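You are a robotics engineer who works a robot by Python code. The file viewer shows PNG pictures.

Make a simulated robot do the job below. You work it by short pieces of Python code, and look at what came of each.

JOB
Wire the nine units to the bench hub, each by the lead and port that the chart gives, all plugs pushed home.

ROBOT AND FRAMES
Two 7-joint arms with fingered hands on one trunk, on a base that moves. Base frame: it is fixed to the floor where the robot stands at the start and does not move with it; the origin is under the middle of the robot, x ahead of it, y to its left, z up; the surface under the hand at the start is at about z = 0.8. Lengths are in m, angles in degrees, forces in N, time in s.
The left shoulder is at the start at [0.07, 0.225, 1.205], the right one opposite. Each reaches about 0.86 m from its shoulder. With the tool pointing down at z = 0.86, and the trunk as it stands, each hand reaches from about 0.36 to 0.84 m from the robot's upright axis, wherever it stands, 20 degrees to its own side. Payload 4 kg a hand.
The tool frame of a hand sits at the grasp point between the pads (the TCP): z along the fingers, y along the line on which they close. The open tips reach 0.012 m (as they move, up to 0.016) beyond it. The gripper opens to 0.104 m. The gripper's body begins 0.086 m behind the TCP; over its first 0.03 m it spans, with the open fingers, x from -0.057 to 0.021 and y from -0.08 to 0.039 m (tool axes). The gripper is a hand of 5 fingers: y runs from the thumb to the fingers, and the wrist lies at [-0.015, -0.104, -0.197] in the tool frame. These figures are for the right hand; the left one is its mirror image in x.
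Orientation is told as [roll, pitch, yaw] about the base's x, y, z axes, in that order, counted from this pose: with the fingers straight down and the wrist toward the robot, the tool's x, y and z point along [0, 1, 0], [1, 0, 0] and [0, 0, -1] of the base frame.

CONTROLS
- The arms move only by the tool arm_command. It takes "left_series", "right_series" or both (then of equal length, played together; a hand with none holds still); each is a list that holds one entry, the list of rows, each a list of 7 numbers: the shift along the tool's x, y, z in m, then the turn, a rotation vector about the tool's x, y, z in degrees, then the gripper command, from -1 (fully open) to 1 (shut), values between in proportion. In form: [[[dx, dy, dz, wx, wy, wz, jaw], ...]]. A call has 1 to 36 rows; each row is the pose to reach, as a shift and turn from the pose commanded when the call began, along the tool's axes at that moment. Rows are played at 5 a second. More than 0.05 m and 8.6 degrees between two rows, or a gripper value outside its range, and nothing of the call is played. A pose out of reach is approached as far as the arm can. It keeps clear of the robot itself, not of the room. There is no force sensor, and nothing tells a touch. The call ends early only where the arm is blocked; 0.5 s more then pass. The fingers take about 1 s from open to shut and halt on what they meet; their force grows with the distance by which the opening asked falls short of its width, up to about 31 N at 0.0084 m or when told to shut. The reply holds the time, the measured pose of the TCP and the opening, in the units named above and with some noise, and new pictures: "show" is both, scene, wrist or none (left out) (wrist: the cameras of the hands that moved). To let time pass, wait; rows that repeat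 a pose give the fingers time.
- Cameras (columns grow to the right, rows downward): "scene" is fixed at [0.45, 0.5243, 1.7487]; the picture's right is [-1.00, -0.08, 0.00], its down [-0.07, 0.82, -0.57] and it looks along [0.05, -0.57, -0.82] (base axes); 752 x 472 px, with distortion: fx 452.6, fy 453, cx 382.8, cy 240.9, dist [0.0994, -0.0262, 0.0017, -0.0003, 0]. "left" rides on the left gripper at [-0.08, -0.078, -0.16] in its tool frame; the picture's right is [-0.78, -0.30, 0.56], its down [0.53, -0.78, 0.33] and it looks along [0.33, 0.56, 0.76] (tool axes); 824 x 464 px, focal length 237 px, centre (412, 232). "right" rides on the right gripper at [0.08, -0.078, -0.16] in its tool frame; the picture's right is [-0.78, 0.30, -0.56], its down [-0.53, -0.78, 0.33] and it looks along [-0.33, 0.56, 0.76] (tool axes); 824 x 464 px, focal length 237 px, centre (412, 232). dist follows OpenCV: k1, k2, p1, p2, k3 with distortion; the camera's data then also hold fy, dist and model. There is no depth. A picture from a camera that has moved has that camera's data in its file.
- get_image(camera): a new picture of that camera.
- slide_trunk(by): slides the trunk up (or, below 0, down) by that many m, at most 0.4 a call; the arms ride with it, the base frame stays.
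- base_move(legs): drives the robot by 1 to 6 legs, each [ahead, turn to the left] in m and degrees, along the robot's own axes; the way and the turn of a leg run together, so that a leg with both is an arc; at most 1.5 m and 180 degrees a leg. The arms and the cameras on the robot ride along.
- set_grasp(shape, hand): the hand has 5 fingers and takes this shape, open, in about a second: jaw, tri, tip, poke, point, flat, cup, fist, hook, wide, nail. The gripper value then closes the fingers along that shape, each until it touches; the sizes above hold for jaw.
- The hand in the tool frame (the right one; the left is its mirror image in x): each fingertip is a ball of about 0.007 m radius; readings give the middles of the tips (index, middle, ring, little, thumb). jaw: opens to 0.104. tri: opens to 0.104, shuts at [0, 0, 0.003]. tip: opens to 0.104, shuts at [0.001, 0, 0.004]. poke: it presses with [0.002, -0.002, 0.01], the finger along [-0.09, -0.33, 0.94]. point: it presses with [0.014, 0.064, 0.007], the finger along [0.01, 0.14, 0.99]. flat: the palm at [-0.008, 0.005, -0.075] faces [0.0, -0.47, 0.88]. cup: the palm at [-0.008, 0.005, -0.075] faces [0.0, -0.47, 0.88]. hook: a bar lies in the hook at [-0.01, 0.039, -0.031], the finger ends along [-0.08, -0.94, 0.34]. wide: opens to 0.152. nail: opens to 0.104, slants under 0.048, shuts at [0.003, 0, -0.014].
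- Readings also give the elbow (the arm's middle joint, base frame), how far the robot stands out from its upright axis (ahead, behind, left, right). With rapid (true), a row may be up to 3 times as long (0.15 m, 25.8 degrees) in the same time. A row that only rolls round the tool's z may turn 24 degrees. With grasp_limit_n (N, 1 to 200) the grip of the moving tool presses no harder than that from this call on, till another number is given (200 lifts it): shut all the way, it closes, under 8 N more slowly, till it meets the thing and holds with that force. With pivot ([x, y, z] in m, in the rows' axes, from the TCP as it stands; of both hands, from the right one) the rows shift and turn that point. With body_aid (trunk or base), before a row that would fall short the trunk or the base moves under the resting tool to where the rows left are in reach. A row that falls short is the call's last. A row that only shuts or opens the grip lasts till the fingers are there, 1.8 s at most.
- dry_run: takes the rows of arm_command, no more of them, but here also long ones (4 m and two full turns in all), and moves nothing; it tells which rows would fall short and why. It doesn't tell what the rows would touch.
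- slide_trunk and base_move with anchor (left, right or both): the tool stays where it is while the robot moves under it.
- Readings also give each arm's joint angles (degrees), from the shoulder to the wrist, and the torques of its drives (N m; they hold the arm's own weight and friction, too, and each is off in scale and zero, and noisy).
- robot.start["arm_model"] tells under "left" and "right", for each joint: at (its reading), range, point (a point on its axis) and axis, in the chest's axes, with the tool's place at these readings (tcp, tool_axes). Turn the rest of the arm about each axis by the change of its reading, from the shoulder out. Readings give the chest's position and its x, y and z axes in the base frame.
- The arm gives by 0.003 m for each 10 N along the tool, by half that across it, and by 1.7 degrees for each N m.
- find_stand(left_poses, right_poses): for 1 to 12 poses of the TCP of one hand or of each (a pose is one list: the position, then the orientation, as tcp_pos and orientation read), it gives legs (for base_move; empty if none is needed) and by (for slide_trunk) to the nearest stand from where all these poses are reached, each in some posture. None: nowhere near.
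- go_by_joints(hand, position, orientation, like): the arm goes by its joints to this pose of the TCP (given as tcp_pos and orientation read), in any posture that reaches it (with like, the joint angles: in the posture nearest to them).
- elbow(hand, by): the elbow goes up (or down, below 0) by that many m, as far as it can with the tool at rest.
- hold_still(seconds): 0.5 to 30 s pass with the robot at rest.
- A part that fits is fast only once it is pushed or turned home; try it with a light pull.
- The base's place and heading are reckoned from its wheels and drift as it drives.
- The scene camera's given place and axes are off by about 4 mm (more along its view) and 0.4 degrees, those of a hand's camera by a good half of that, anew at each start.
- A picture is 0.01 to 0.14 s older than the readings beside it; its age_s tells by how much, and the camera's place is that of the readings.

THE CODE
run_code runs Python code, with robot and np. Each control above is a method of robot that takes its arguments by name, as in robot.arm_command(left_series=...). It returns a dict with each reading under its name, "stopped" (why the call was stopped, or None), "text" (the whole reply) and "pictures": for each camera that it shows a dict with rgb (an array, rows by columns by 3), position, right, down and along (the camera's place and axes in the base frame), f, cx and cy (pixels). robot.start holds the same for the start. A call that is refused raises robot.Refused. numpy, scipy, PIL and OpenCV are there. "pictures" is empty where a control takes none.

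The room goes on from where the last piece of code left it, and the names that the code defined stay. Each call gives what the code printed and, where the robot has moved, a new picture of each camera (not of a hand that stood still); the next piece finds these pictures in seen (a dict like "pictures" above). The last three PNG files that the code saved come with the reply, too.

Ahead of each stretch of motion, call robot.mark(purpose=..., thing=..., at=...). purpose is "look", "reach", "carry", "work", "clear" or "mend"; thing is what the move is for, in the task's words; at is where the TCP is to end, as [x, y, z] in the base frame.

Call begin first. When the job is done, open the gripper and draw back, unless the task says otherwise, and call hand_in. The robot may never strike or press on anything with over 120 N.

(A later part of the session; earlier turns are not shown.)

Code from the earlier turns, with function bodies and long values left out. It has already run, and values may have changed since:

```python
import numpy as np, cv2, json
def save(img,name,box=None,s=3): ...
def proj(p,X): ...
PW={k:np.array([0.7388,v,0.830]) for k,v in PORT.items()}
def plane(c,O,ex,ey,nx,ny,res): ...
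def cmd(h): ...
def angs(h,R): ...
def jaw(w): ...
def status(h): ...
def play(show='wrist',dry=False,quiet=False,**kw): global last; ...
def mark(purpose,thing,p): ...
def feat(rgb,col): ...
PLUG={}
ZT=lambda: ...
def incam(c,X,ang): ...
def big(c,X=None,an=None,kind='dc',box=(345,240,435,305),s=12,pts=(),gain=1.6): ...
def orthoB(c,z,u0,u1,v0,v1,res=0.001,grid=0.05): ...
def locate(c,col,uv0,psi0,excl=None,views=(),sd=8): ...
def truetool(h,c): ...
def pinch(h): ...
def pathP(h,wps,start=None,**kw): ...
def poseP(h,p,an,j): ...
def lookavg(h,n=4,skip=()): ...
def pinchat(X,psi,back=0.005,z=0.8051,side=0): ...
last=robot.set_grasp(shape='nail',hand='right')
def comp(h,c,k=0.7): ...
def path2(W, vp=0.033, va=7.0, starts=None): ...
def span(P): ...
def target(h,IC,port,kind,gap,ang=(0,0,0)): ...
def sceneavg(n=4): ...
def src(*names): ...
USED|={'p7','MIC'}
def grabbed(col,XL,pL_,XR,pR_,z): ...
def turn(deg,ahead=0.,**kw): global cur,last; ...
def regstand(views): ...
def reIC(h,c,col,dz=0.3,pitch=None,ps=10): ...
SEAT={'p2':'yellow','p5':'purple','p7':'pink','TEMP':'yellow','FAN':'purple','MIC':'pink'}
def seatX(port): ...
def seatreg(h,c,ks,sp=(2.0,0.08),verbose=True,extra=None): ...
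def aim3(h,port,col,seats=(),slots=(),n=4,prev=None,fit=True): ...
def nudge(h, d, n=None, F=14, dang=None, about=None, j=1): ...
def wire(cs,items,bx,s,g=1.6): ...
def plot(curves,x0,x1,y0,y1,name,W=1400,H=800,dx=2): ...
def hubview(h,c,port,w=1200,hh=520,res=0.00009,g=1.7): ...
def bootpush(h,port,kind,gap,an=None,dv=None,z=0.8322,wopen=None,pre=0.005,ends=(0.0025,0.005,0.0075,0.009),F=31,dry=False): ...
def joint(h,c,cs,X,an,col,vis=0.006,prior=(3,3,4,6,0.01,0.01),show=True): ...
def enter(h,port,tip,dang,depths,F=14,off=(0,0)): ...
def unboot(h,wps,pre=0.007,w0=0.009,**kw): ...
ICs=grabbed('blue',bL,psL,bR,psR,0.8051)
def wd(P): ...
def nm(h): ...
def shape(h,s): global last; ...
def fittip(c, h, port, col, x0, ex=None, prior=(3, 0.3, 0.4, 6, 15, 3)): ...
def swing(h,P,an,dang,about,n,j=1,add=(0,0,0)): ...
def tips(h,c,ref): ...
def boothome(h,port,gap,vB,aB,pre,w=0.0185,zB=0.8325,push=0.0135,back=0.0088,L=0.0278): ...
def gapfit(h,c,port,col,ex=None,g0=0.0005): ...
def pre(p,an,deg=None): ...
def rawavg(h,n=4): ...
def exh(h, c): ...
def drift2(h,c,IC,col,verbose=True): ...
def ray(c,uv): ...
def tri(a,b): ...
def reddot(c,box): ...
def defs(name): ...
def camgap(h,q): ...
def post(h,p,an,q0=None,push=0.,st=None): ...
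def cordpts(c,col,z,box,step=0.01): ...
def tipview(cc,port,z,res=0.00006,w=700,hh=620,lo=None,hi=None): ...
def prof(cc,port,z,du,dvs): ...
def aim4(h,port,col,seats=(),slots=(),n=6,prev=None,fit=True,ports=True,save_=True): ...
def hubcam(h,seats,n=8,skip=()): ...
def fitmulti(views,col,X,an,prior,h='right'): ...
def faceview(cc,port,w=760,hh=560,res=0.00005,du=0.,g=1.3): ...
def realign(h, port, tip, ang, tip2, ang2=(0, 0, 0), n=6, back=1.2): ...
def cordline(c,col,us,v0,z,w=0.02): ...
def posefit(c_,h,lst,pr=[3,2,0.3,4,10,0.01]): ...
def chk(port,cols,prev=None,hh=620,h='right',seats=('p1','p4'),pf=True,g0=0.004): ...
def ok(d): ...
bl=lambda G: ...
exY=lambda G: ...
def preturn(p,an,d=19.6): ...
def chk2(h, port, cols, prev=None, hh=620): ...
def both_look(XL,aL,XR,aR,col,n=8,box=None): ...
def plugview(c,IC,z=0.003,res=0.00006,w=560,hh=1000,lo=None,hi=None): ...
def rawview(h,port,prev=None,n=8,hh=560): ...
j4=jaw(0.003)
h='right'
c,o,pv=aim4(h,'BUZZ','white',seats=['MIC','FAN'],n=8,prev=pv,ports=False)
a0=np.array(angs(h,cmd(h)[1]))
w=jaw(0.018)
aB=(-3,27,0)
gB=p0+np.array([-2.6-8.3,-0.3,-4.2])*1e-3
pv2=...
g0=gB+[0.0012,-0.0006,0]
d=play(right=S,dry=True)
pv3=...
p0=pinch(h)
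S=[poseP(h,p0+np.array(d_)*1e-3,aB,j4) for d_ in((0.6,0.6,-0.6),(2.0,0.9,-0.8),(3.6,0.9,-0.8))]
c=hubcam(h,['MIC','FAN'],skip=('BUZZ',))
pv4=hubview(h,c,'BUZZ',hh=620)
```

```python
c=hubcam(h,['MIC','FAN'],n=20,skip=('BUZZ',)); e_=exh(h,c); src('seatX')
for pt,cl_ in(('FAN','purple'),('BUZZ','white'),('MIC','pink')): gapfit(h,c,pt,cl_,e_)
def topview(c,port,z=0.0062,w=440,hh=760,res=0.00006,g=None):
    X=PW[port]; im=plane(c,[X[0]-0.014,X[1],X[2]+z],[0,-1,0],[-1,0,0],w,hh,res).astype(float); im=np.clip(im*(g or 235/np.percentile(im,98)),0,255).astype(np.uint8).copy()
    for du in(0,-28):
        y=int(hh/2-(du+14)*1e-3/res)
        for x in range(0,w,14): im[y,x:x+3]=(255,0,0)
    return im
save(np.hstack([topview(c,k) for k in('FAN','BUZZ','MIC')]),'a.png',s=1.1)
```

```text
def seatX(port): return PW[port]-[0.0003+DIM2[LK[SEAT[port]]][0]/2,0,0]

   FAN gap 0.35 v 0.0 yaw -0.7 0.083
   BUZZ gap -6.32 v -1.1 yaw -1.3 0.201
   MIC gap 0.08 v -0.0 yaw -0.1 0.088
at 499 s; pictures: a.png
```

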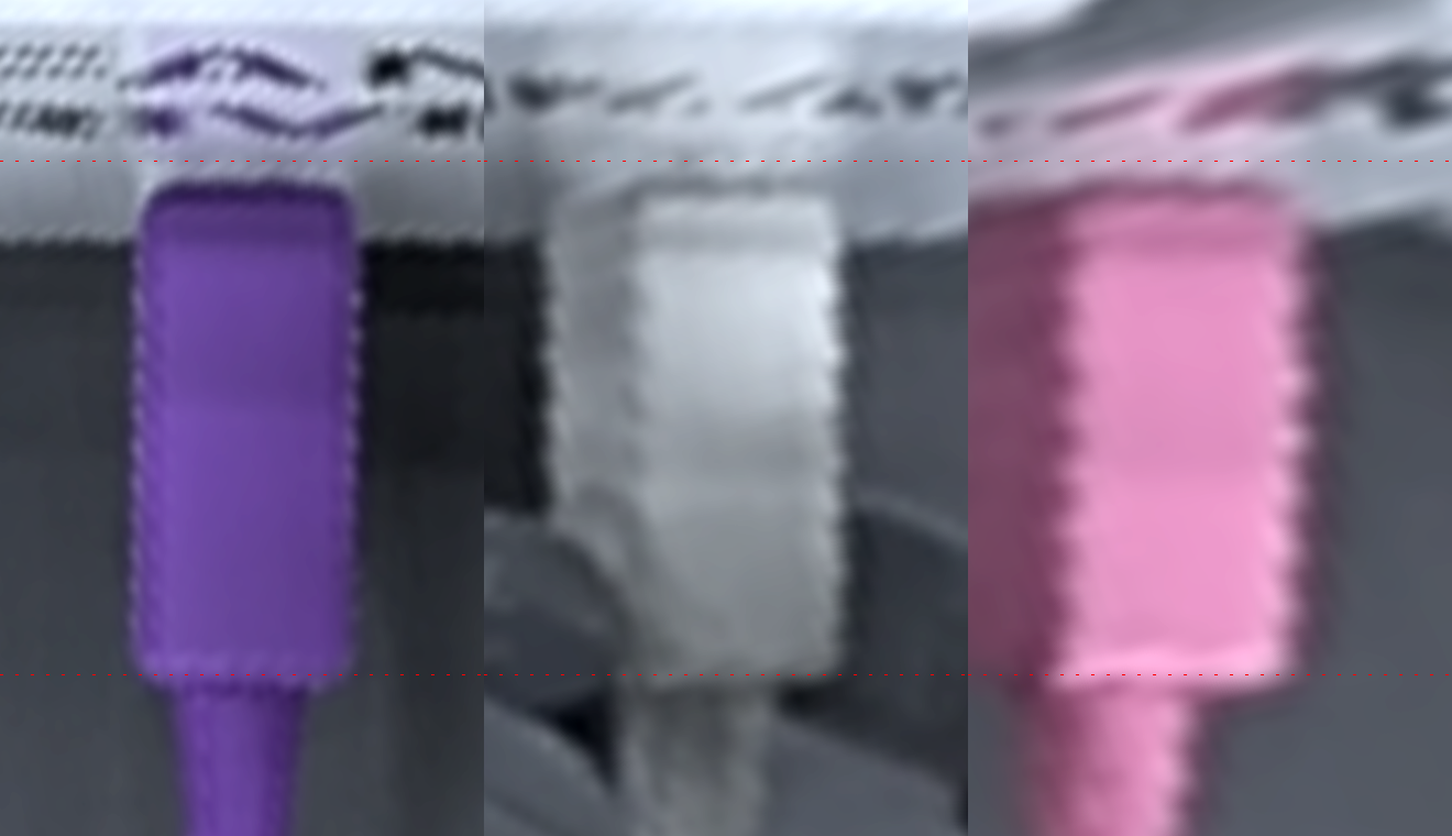

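```python
USED.add('BUZZ'); SEAT['BUZZ']='white'
p0=pinch(h); w=jaw(0.017); w2=jaw(0.022)
A=[poseP(h,p0+np.array(d_)*1e-3,aB,j_) for d_,j_ in(((-4.5,-0.3,0),j4),((-9.0,-0.6,0),j4),((-9.0,-0.6,0),w))]
SR=pathP(h,[(p0+[-0.014,0,0.018],aB,w),(p0+[-0.055,0.008,0.048],(-10,26,0),w),((0.54,-0.195,0.892),(-45,24,0),w2),((0.42,-0.138,0.865),(-84,22,0.3),w2),((0.389,-0.131,0.838),(-90,21,0.5),w2)],start=A[-1],vp=0.033)
d=play(right=A+SR,dry=True)
if ok(d):
    mark('clear','white lead',p0+[-0.055,0.008,0.048]); play(right=A,grasp_limit_n=31,quiet=True,show='none')
    c=hubcam(h,['MIC','FAN'],n=8); save(np.hstack([topview(c,k) for k in('FAN','BUZZ','MIC')]),'b.png',s=0.8)
    mark('reach','orange lead',(0.389,-0.14,0.808)); play(right=SR,grasp_limit_n=14); TQ0=last
    print(camgap('right',np.array(last['right_joint angles'])))
    cL=lookavg('left',6,skip=('orangeL',)); cR=lookavg('right',6,skip=('orangeR',))
    XL,aL=locate(cL,'orange',(0.3879,0.4866),90,excl=exh('left',cL)); XR,aR=locate(cR,'orange',(0.3889,-0.1467),-90,excl=exh('right',cR))
    for h_,c_ in(('left',cL),('right',cR)): print(h_,'true-cmd',np.round((truetool(h_,c_)[0]-cmd(h_)[0])*1e3,1))
    save(np.hstack([big(cL,XL,aL,'dc',box=(370,230,490,340),s=6,gain=1.2),big(cR,XR,aR,'dc',box=(334,230,454,340),s=6,gain=1.2)]),'a.png',s=1)
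    cs=sceneavg(8); save(orthoB(cs,0.804,0.31,0.76,-0.46,0.35,res=0.0007),'s.png',s=1)
```

```text
19 rows: every row is in reach
right fingertips at the last pose, as now bent (base frame): [[0.318, -0.243, 0.837], [0.339, -0.218, 0.893], [0.348, -0.202, 0.893], [0.353, -0.19, 0.893], [0.339, -0.247, 0.838]]
right t 504.0 stop None pos [ 0.3898 -0.1295  0.8402] ang [-90.   21.2   0.4] err mm [ 0.8 -1.6 -0.4] deg [-0.2  0.1 -0. ] open 0.0218
   q [84.8, 23.3, -118.4, 108.4, -73.8, 91.1, 78.1] tq [12.91, -0.34, 7.85, 2.06, 0.73, 0.36, -0.07] idx [-0.2 17.2  3.9] thumb [  0.  -19.4   3.3] chest z 1.2044
0.05
pnp ['tealR'] drop [] [ 0.15 -2.14 -0.04  0.03  0.    0.03] [0.51 0.35 0.56] 0.07
orange [0.3887 0.4869 0.8065] 90.4 [0.08 0.05 0.36] 0.062
orange [ 0.3893 -0.1462  0.8065] -89.3 [0.08 0.05 0.34] 0.051
left true-cmd [-2.4  1.4  1.5]
right true-cmd [-0.3 -2.   0.7]
at 504 s; pictures: scene, right, b.png, a.png, s.png
```

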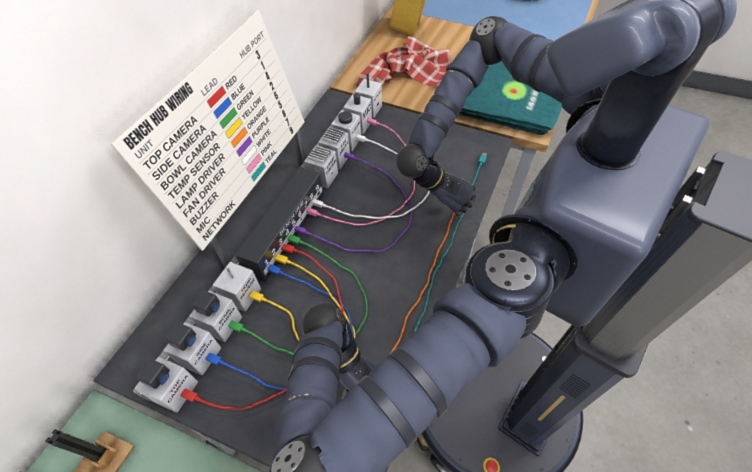

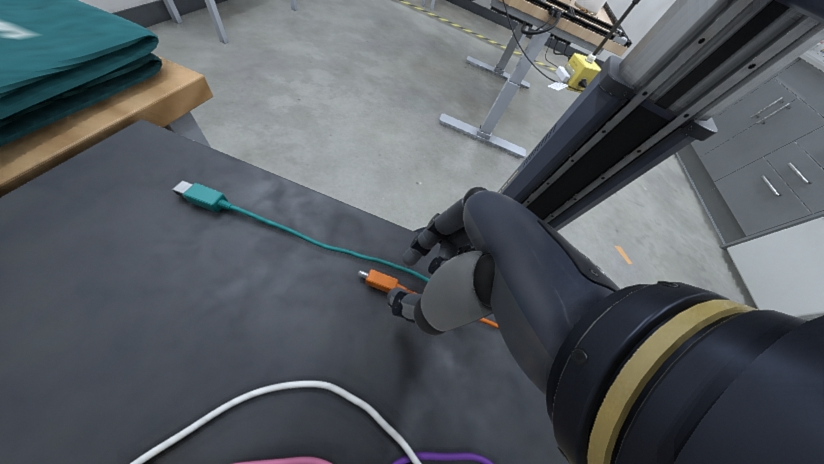

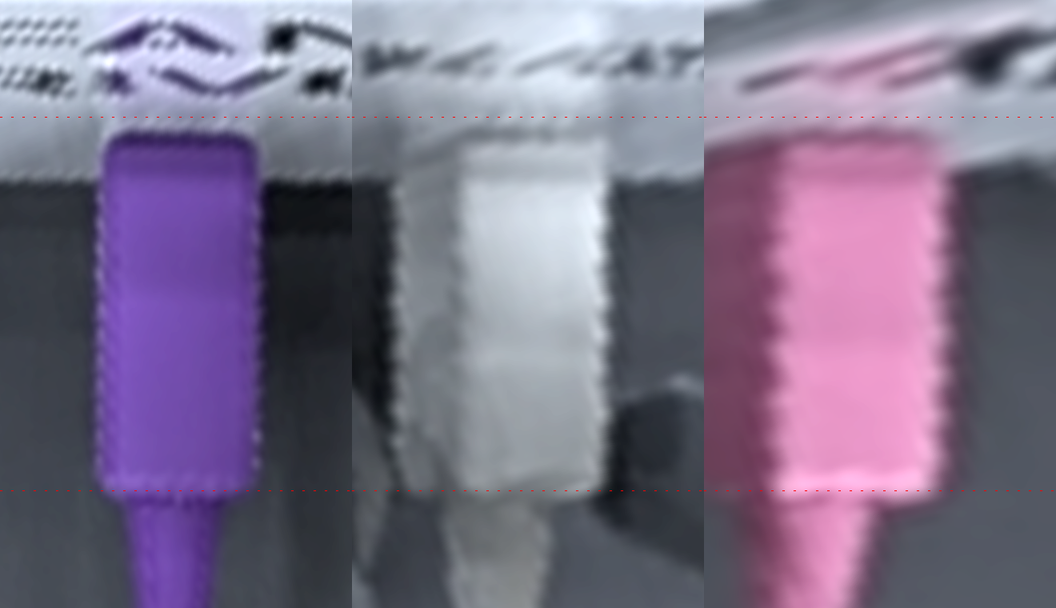

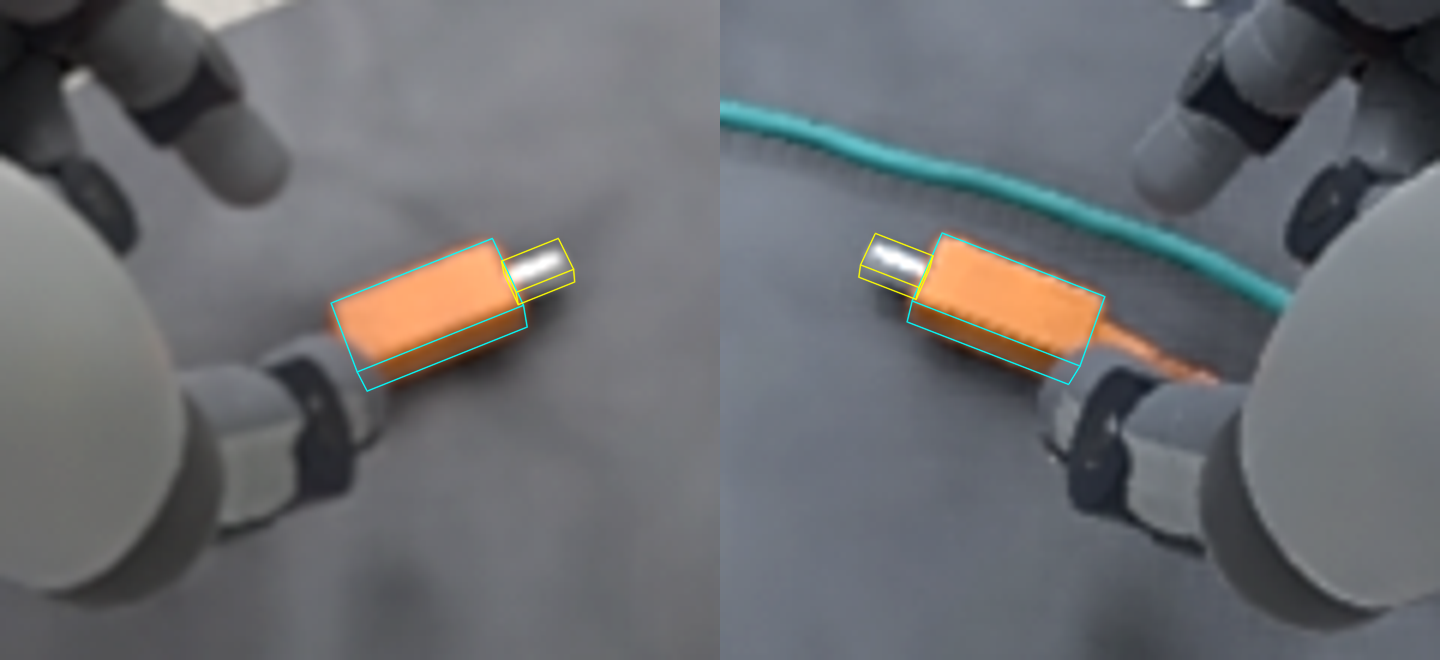

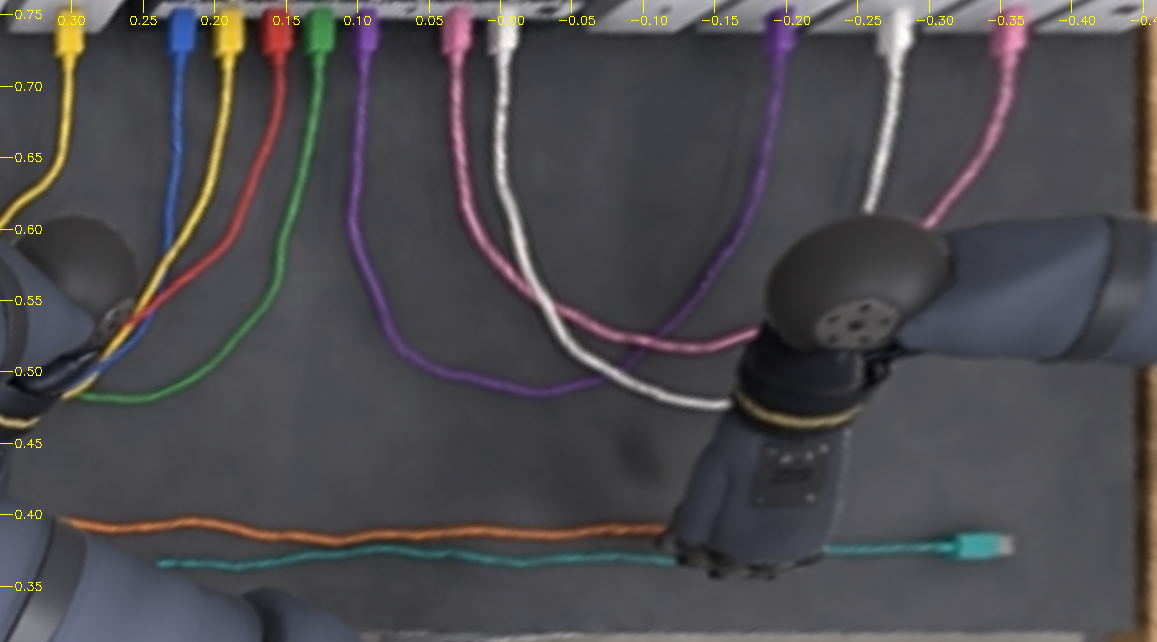

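```python
def cordv(c,col,vs,u0,z,w=0.012):
    out=[]
    for v in vs:
        us=np.arange(u0-w,u0+w,0.0002); uv=proj(c,np.c_[us,np.full(len(us),v),np.full(len(us),z)])-0.5
        f=feat(cv2.remap(c['rgb'],uv[None,:,0].astype(np.float32),uv[None,:,1].astype(np.float32),cv2.INTER_CUBIC)[0],col); j=f.argmax()
        wgt=np.clip(f-0.5*(f.max()+np.median(f)),0,None)*(abs(us-us[j])<0.006); out.append((round(v,3),round(float((wgt*us).sum()/max(wgt.sum(),1e-6)),4)))
    return out
print(cordv(cR,'teal',[-0.16,-0.15,-0.14,-0.13,-0.12],0.368,0.8033),XR)
```

```text
[(-0.16, 0.3694), (-0.15, 0.3684), (-0.14, 0.3681), (-0.13, 0.3674), (-0.12, 0.3673)] [ 0.38925724 -0.14615233  0.80648219]
at 504 s; pictures: none, as the robot has not moved
```

```python
wL=jaw(0.018); wR=jaw(0.0162); aGL=(90.4,22,0.5); aGR=(-89.5,21,0.0)
gL=pinchat(XL,90.4,back=0.0060,z=0.8092)+comp('left',cL,0.5); gR=pinchat(XR,-89.3,back=0.0060,z=0.8088)+comp('right',cR,0.6)+[0.0008,0,0]
P=path2({'left':[(gL+[0,-0.002,0.014],aGL,wL),(gL,aGL,wL)],'right':[(gR+[0,0.001,0.014],aGR,wR),(gR,aGR,wR)]},vp=0.009)
d=play(**P,dry=True)
if ok(d):
    play(**P,grasp_limit_n=14,quiet=True); O=both_look(XL,aL,XR,aR,'orange')
```

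```text
5 rows: every row is in reach
left fingertips at the last pose, as now bent (base frame): [[0.503, 0.336, 0.808], [0.516, 0.303, 0.852], [0.514, 0.285, 0.853], [0.511, 0.272, 0.856], [0.538, 0.324, 0.809]]
right fingertips at the last pose, as now bent (base frame): [[0.311, -0.249, 0.807], [0.339, -0.23, 0.852], [0.347, -0.213, 0.855], [0.352, -0.202, 0.856], [0.345, -0.259, 0.809]]
left [0.3901 0.4867 0.8065] 88.7 0.041 open 0.0196
left index [-7.  18.   2.5] thumb [ -7.1 -15.2   2.9] force [ 1.1 -0.5  1.8]
right [ 0.39   -0.1453  0.8065] -88.1 0.055 open 0.0134
right index [ -6.2 -14.3   1.4] thumb [-7.1 15.8  2.9] force [0.6 0.6 4. ]
at 505 s; pictures: scene, right, left, a.png
```

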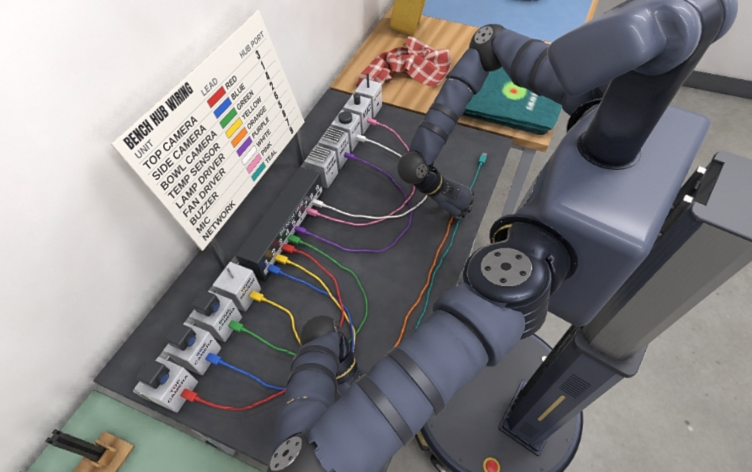

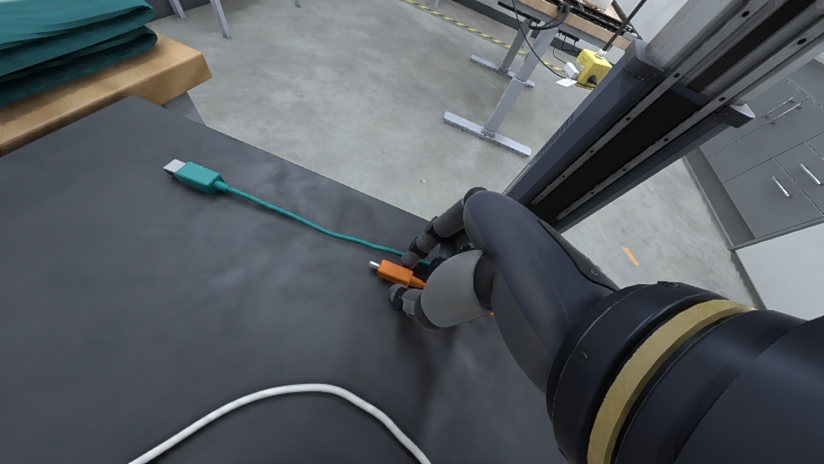

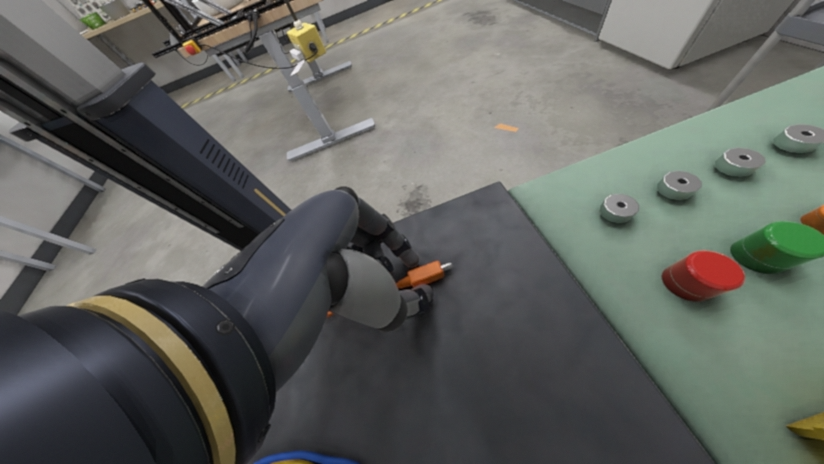

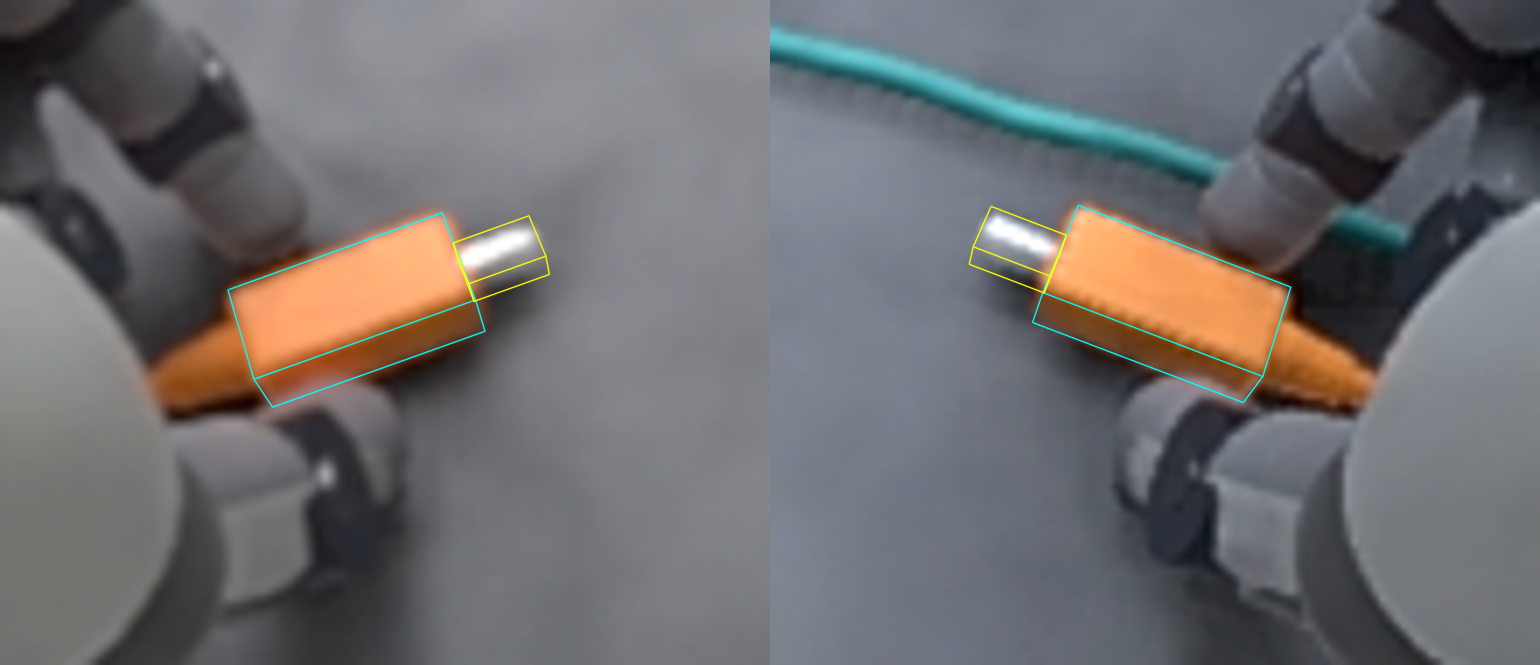

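```python
gL2=gL+[0.001,0,0]; gR2=gR+[-0.0004,0,0.0006]
play(left=[poseP('left',gL2,aGL,1)],right=[poseP('right',gR2,aGR,1)],grasp_limit_n=10,quiet=True)
O=both_look(O['left'][1],O['left'][2],O['right'][1],O['right'][2],'orange',n=10); REF={}
for h_ in O: ICs[h_]=incam(*O[h_]); REF[h_]=O[h_][0]; print(h_); drift2(h_,O[h_][0],ICs[h_],'orange')
PLUG['orangeL']['moved']=PLUG['orangeR']['moved']=True
tL,atL=target('left',ICs['left'],'p6','dc',0.009,ang=(1,0,0)); tR,atR=target('right',ICs['right'],'LAMP','dc',0.009,ang=(0,0,0)); print(np.round(tL,4),np.round(atL,1),np.round(tR,4),np.round(atR,1))
pl,pr=pinch('left'),pinch('right'); tL=tL+[0.0008,-0.0005,0.0003]
waitR=np.array([0.625,-0.275,0.866]); aW=(-16,21,0)
W={'left':[(pl+[0.003,-0.005,0.018],aGL,1),((0.425,0.43,0.885),(82,22,0.5),1),((0.51,0.30,0.928),(55,22,0.5),1),((0.605,0.15,0.90),(22,22,0.5),1),(tL+[-0.030,0.002,0.013],atL,1),(tL,atL,1)],
   'right':[(pr+[0.003,0.002,0.018],aGR,1),((0.425,-0.155,0.885),(-82,21,0),1),((0.505,-0.215,0.925),(-58,21,0),1),((0.585,-0.265,0.90),(-28,21,0),1),(waitR+[-0.003,0,0.004],aW,1),(waitR,aW,1)]}
P=path2(W,vp=0.028,va=6.5); print(len(P['left'])); print(span(P)); print(wd(P)); d=play(**P,dry=True)
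```

```text
left [0.3895 0.4873 0.8065] 87.2 0.054 open 0.0105
left index [-5.9 11.8  2.1] thumb [ -6.5 -11.4   3.5] force [ 0.  -0.7  0.6]
right [ 0.3914 -0.146   0.8065] -86.3 0.041 open 0.0048
right index [ -7.4 -10.2   2.6] thumb [-7.1  9.5  3. ] force [1.5 1.  3.3]
left
   shift [ 0.  0. -0.] turn [-0. -0.  0.] [0.3 0.  0. ] 0.054
   shift [-0.   0.1 -0.1] turn [ 0.2 -0.4  0. ] [0.6 1.  0. ] 0.054
   shift [-0.   0.1 -0.1] turn [ 0.2 -0.3  0.5] [0.6 1.1 0.8] 0.054
right
   shift [ 0. -0.  0.] turn [ 0.  0. -0.] [0.3 0.  0. ] 0.041
   shift [0.  0.  0.1] turn [ 0.2  0.3 -0. ] [0.5 1.  0. ] 0.041
   shift [ 0.  -0.1  0.1] turn [ 0.1  0.5 -2.3] [0.5 0.9 0.7] 0.04
[0.7014 0.0797 0.8342] [ 4.3 21.9  0.7] [ 0.6996 -0.0948  0.8343] [-3.  21.   0.4]
23
[0.614 0.606 0.597 0.588 0.577 0.567 0.555 0.543 0.531 0.518 0.504 0.49
 0.475 0.459 0.444 0.428 0.413 0.395 0.378 0.365 0.36  0.362 0.364]
[0.436 0.425 0.406 0.385 0.363 0.341 0.319 0.296 0.275 0.255 0.235 0.217
 0.2   0.184 0.171 0.159 0.148 0.138 0.13  0.125 0.125 0.129 0.132]
23 rows: every row is in reach
left fingertips at the last pose, as now bent (base frame): [[0.693, -0.136, 0.834], [0.661, -0.143, 0.882], [0.642, -0.142, 0.883], [0.63, -0.14, 0.885], [0.687, -0.158, 0.834]]
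right fingertips at the last pose, as now bent (base frame): [[0.501, -0.466, 0.866], [0.483, -0.439, 0.915], [0.471, -0.426, 0.917], [0.461, -0.419, 0.919], [0.512, -0.448, 0.867]]
at 507 s; pictures: scene, right, left, a.png
```

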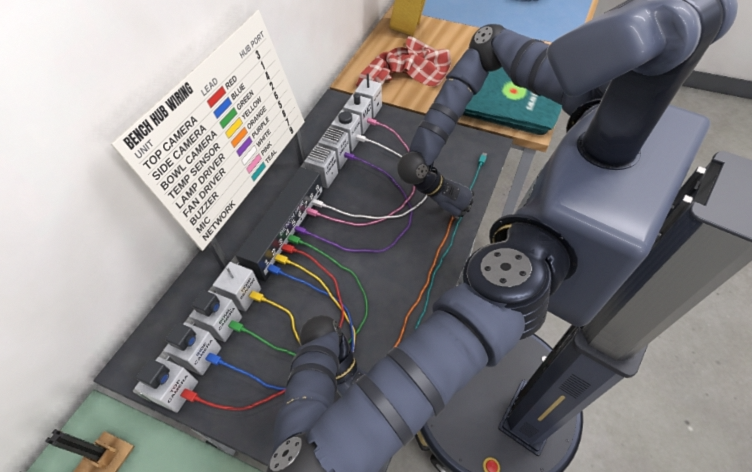

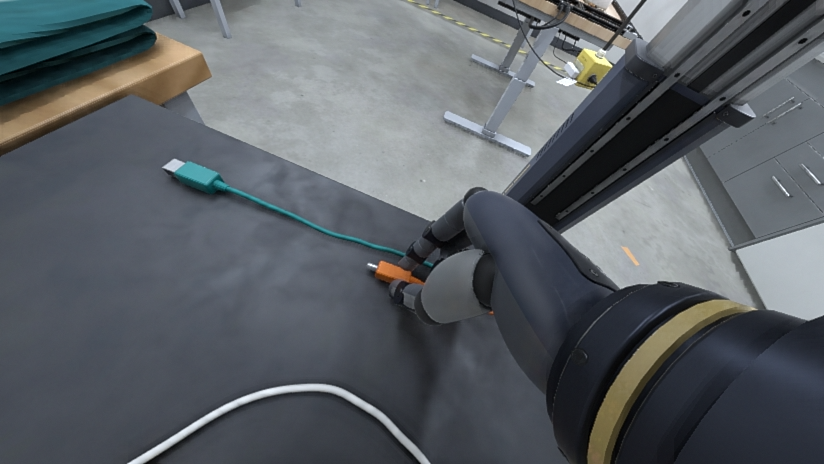

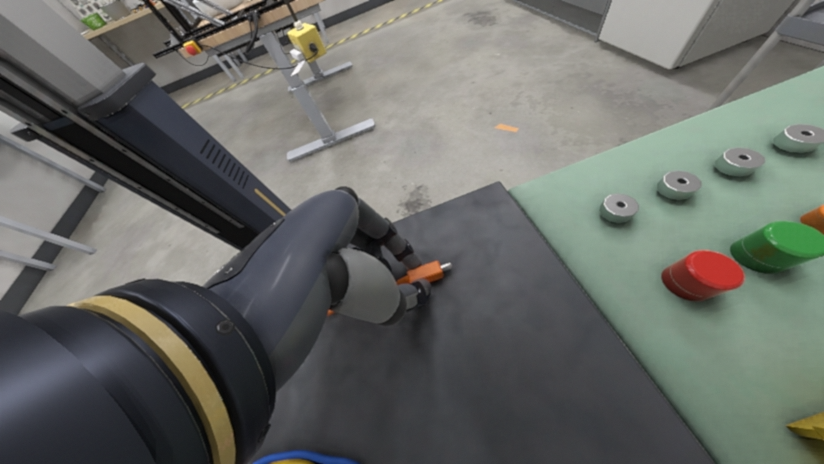

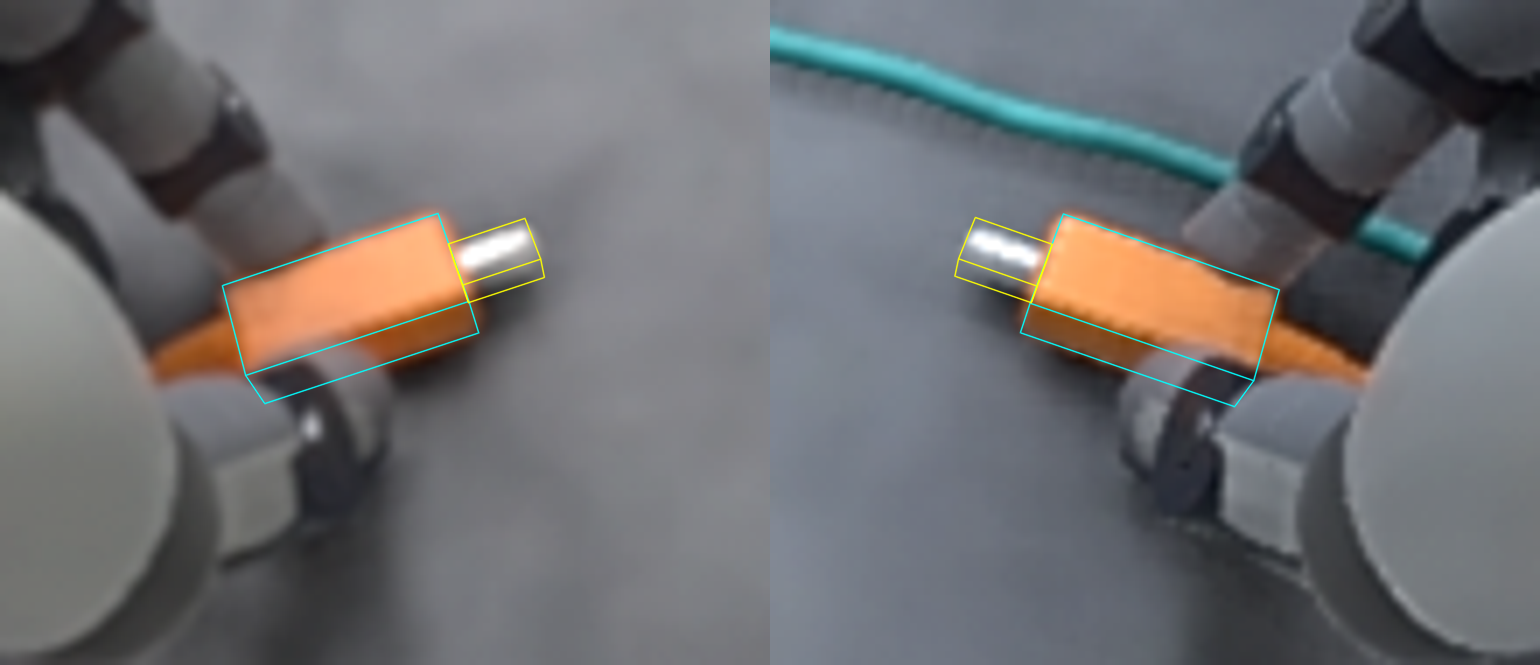

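```python
tR=tR+[0.0008,0.0008,-0.0006]; waitL=np.array([0.605,0.258,0.885]); aW=(20,22,0.5)
W={'left':[(pl+[0.003,-0.006,0.018],aGL,1),((0.425,0.44,0.885),(82,22,0.5),1),((0.505,0.355,0.928),(56,22,0.5),1),((0.572,0.29,0.905),(32,22,0.5),1),(waitL+[-0.004,0.004,0.003],aW,1),(waitL,aW,1)],
   'right':[(pr+[0.003,0.003,0.018],aGR,1),((0.428,-0.132,0.885),(-81,21,0),1),((0.52,-0.125,0.925),(-54,21,0),1),((0.612,-0.108,0.895),(-22,21,0),1),(tR+[-0.030,-0.001,0.012],atR,1),(tR,atR,1)]}
P=path2(W,vp=0.026,va=6.5); print(len(P['left'])); print(span(P)); print(wd(P)); d=play(**P,dry=True)
if ok(d) and wd(P).min()>0.115:
    mark('carry','orange lead',tR); play(**P,grasp_limit_n=11); TQ0=last; h='right'
    c,o,pv=aim4(h,'LAMP','orange',seats=['FAN'],n=12); print(c['position'])
    save(np.hstack([plugview(REF['right'],ICs[h]),plugview(c,ICs[h])]),'b.png',s=0.8)
    save(faceview(c,'LAMP'),'s.png',s=0.8)
```

```text
20
[0.614 0.603 0.591 0.578 0.563 0.545 0.526 0.506 0.488 0.471 0.455 0.439
 0.423 0.409 0.395 0.381 0.37  0.366 0.367 0.368]
[0.435 0.423 0.401 0.375 0.348 0.317 0.284 0.252 0.224 0.202 0.181 0.163
 0.149 0.138 0.13  0.127 0.129 0.132 0.136 0.139]
20 rows: every row is in reach
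left fingertips at the last pose, as now bent (base frame): [[0.654, 0.064, 0.884], [0.625, 0.049, 0.932], [0.607, 0.045, 0.934], [0.595, 0.043, 0.935], [0.654, 0.041, 0.884]]
right fingertips at the last pose, as now bent (base frame): [[0.632, -0.319, 0.834], [0.607, -0.297, 0.883], [0.593, -0.287, 0.885], [0.582, -0.283, 0.887], [0.638, -0.299, 0.835]]
left t 511.3 stop None pos [0.602  0.2585 0.8868] ang [19.8 21.6  0.4] err mm [-0.   1.6 -0.7] deg [-0.2  0.3 -0.2] open 0.0105
   q [95.5, 30.2, -123.3, 111.0, -99.0, 102.2, 30.4] tq [16.11, 1.42, 7.31, 2.74, -0.2, 1.07, -0.04] idx [-0.9 10.2  4. ] thumb [  0.  -12.2   2. ] chest z 1.2041
right t 511.3 stop None pos [ 0.6969 -0.0944  0.8361] ang [-3.1 21.   0.4] err mm [-0.4 -0.5 -0.2] deg [ 0.   0.  -0.2] open 0.005
   q [84.8, 4.5, -118.2, 74.6, -119.5, 89.1, -12.0] tq [16.95, -0.2, 7.85, 0.02, -0.94, 0.44, 0.01] idx [0.7 9.7 3.8] thumb [  1.  -10.8   3.3] chest z 1.2041
right pred tip [-9.3  0.9 -0.5] [-0.1 -0.  -0. ] ['p9', 'LAMP']
right tips [[-40.6, -10.1, 1.9], [-39.4, 10.4, 2.6]] true-cmd [-1.1  0.1  0.1] open 0.005 force [0. 0. 0.]
   shift [-0.4 -0.4 -0. ] turn [-4.8 -0.  -0. ] [0.5 0.  0. ] 0.063
   shift [-0.3 -1.5 -2.5] turn [-4.5  0.5 -0. ] [0.7 1.  0. ] 0.058
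   shift [-0.4 -0.5 -0.1] turn [-4.7  0.9 -6.2] [0.7 1.  0.8] 0.056
   tip [-9.8 -1.5 -0.5] [-4.9 -0.  -0. ]
   tip [-9.7 -2.5 -2.8] [-4.6  0.5 -0. ]
[ 0.71720139 -0.01712212  1.01570135]
at 511 s; pictures: scene, right, left, a.png, b.png, s.png
```

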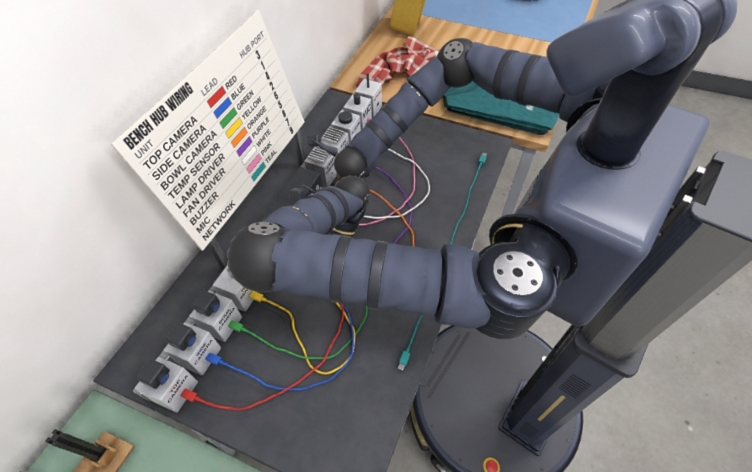

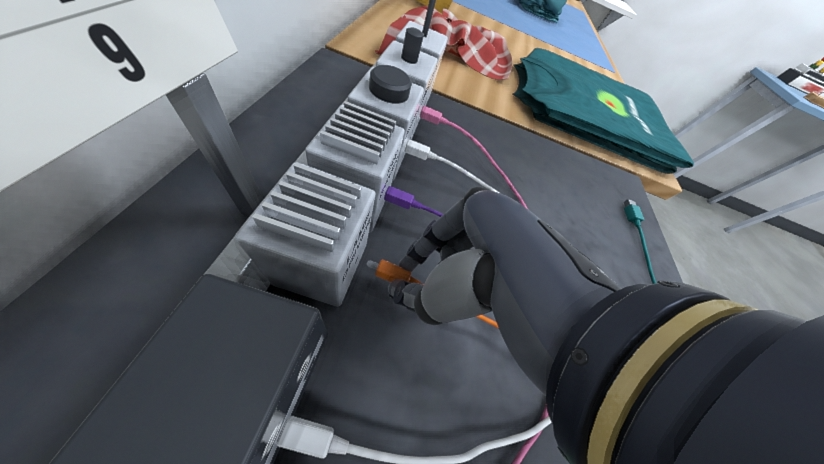

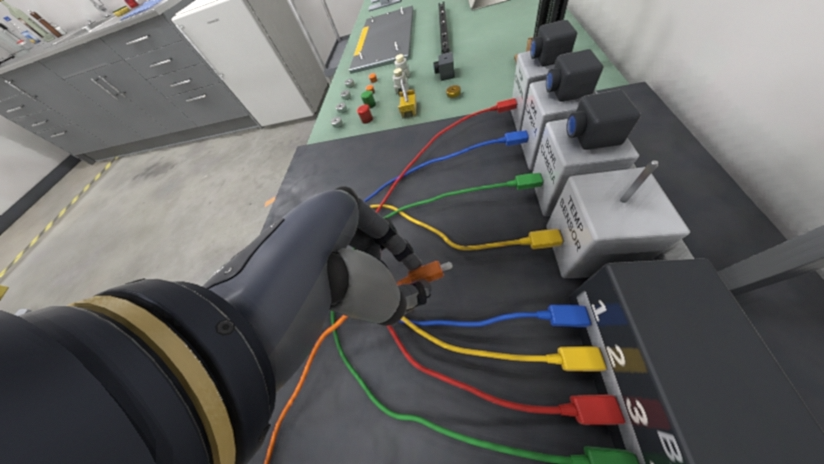

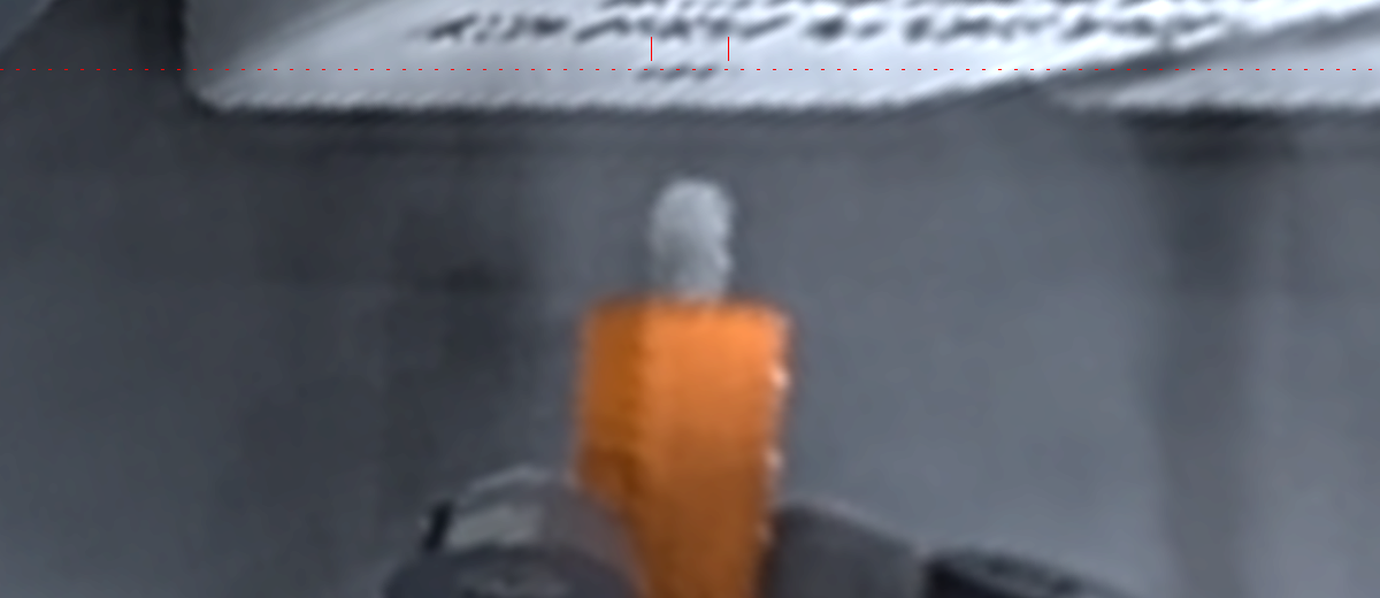

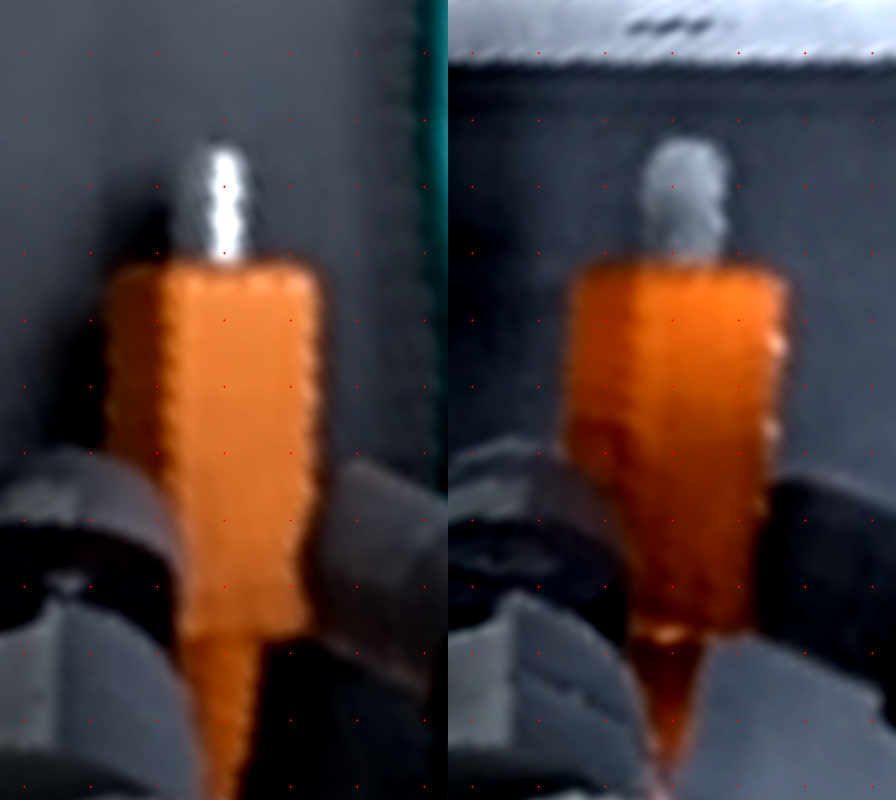

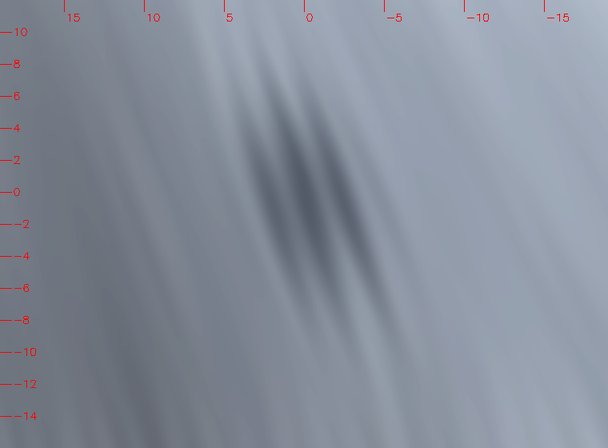

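```python
mark('work','orange lead, lamp driver',cmd(h)[0]+[0.019,0,0])
enter(h,'LAMP',(-9.8,-1.4,-0.7),(4.0,0,0),(-7.0,-4.0,-1.5,0.8,2.8,4.3),F=10)
c,o,pv=aim4(h,'LAMP','orange',seats=['FAN','MIC'],n=10,prev=pv,ports=False); status(h)
```

```text
right pred tip [2.5 1.7 1. ] [ 4.  -0.1  0.1] []
right tips [[-27.0, -11.9, 2.6], [-28.9, 10.2, 3.8]] true-cmd [-3.2 -0.7  1. ] open 0.0045 force [-4.8 -0.4 -0.2]
   shift [-1.7 -0.4 -0. ] turn [-2.4  0.  -0. ] [0.4 0.  0. ] 0.075
   shift [-1.6 -1.9 -3.3] turn [-2.   0.3 -0. ] [0.6 0.9 0. ] 0.067
   shift [-1.6 -0.6 -0.2] turn [-1.5  2.2 -6.1] [0.6 1.  0.8] 0.07
   tip [0.9 0.2 1. ] [ 1.7 -0.1  0.1]
   tip [ 1.1 -1.1 -2.2] [2.  0.2 0.1]
right t 513.0 stop None pos [ 0.7094 -0.0937  0.8376] ang [ 1.1 20.9  0.4] err mm [-2.   0.9  0.6] deg [0.  0.1 0. ] open 0.0045
   q [85.3, 4.8, -118.8, 73.6, -120.9, 85.9, -16.0] tq [18.19, -0.89, 8.73, -1.31, -1.95, 0.02, 0.09] idx [ 1.2 10.1  4.8] thumb [  0.2 -12.    3.4] chest z 1.2045
at 513 s; pictures: scene, right, a.png
```

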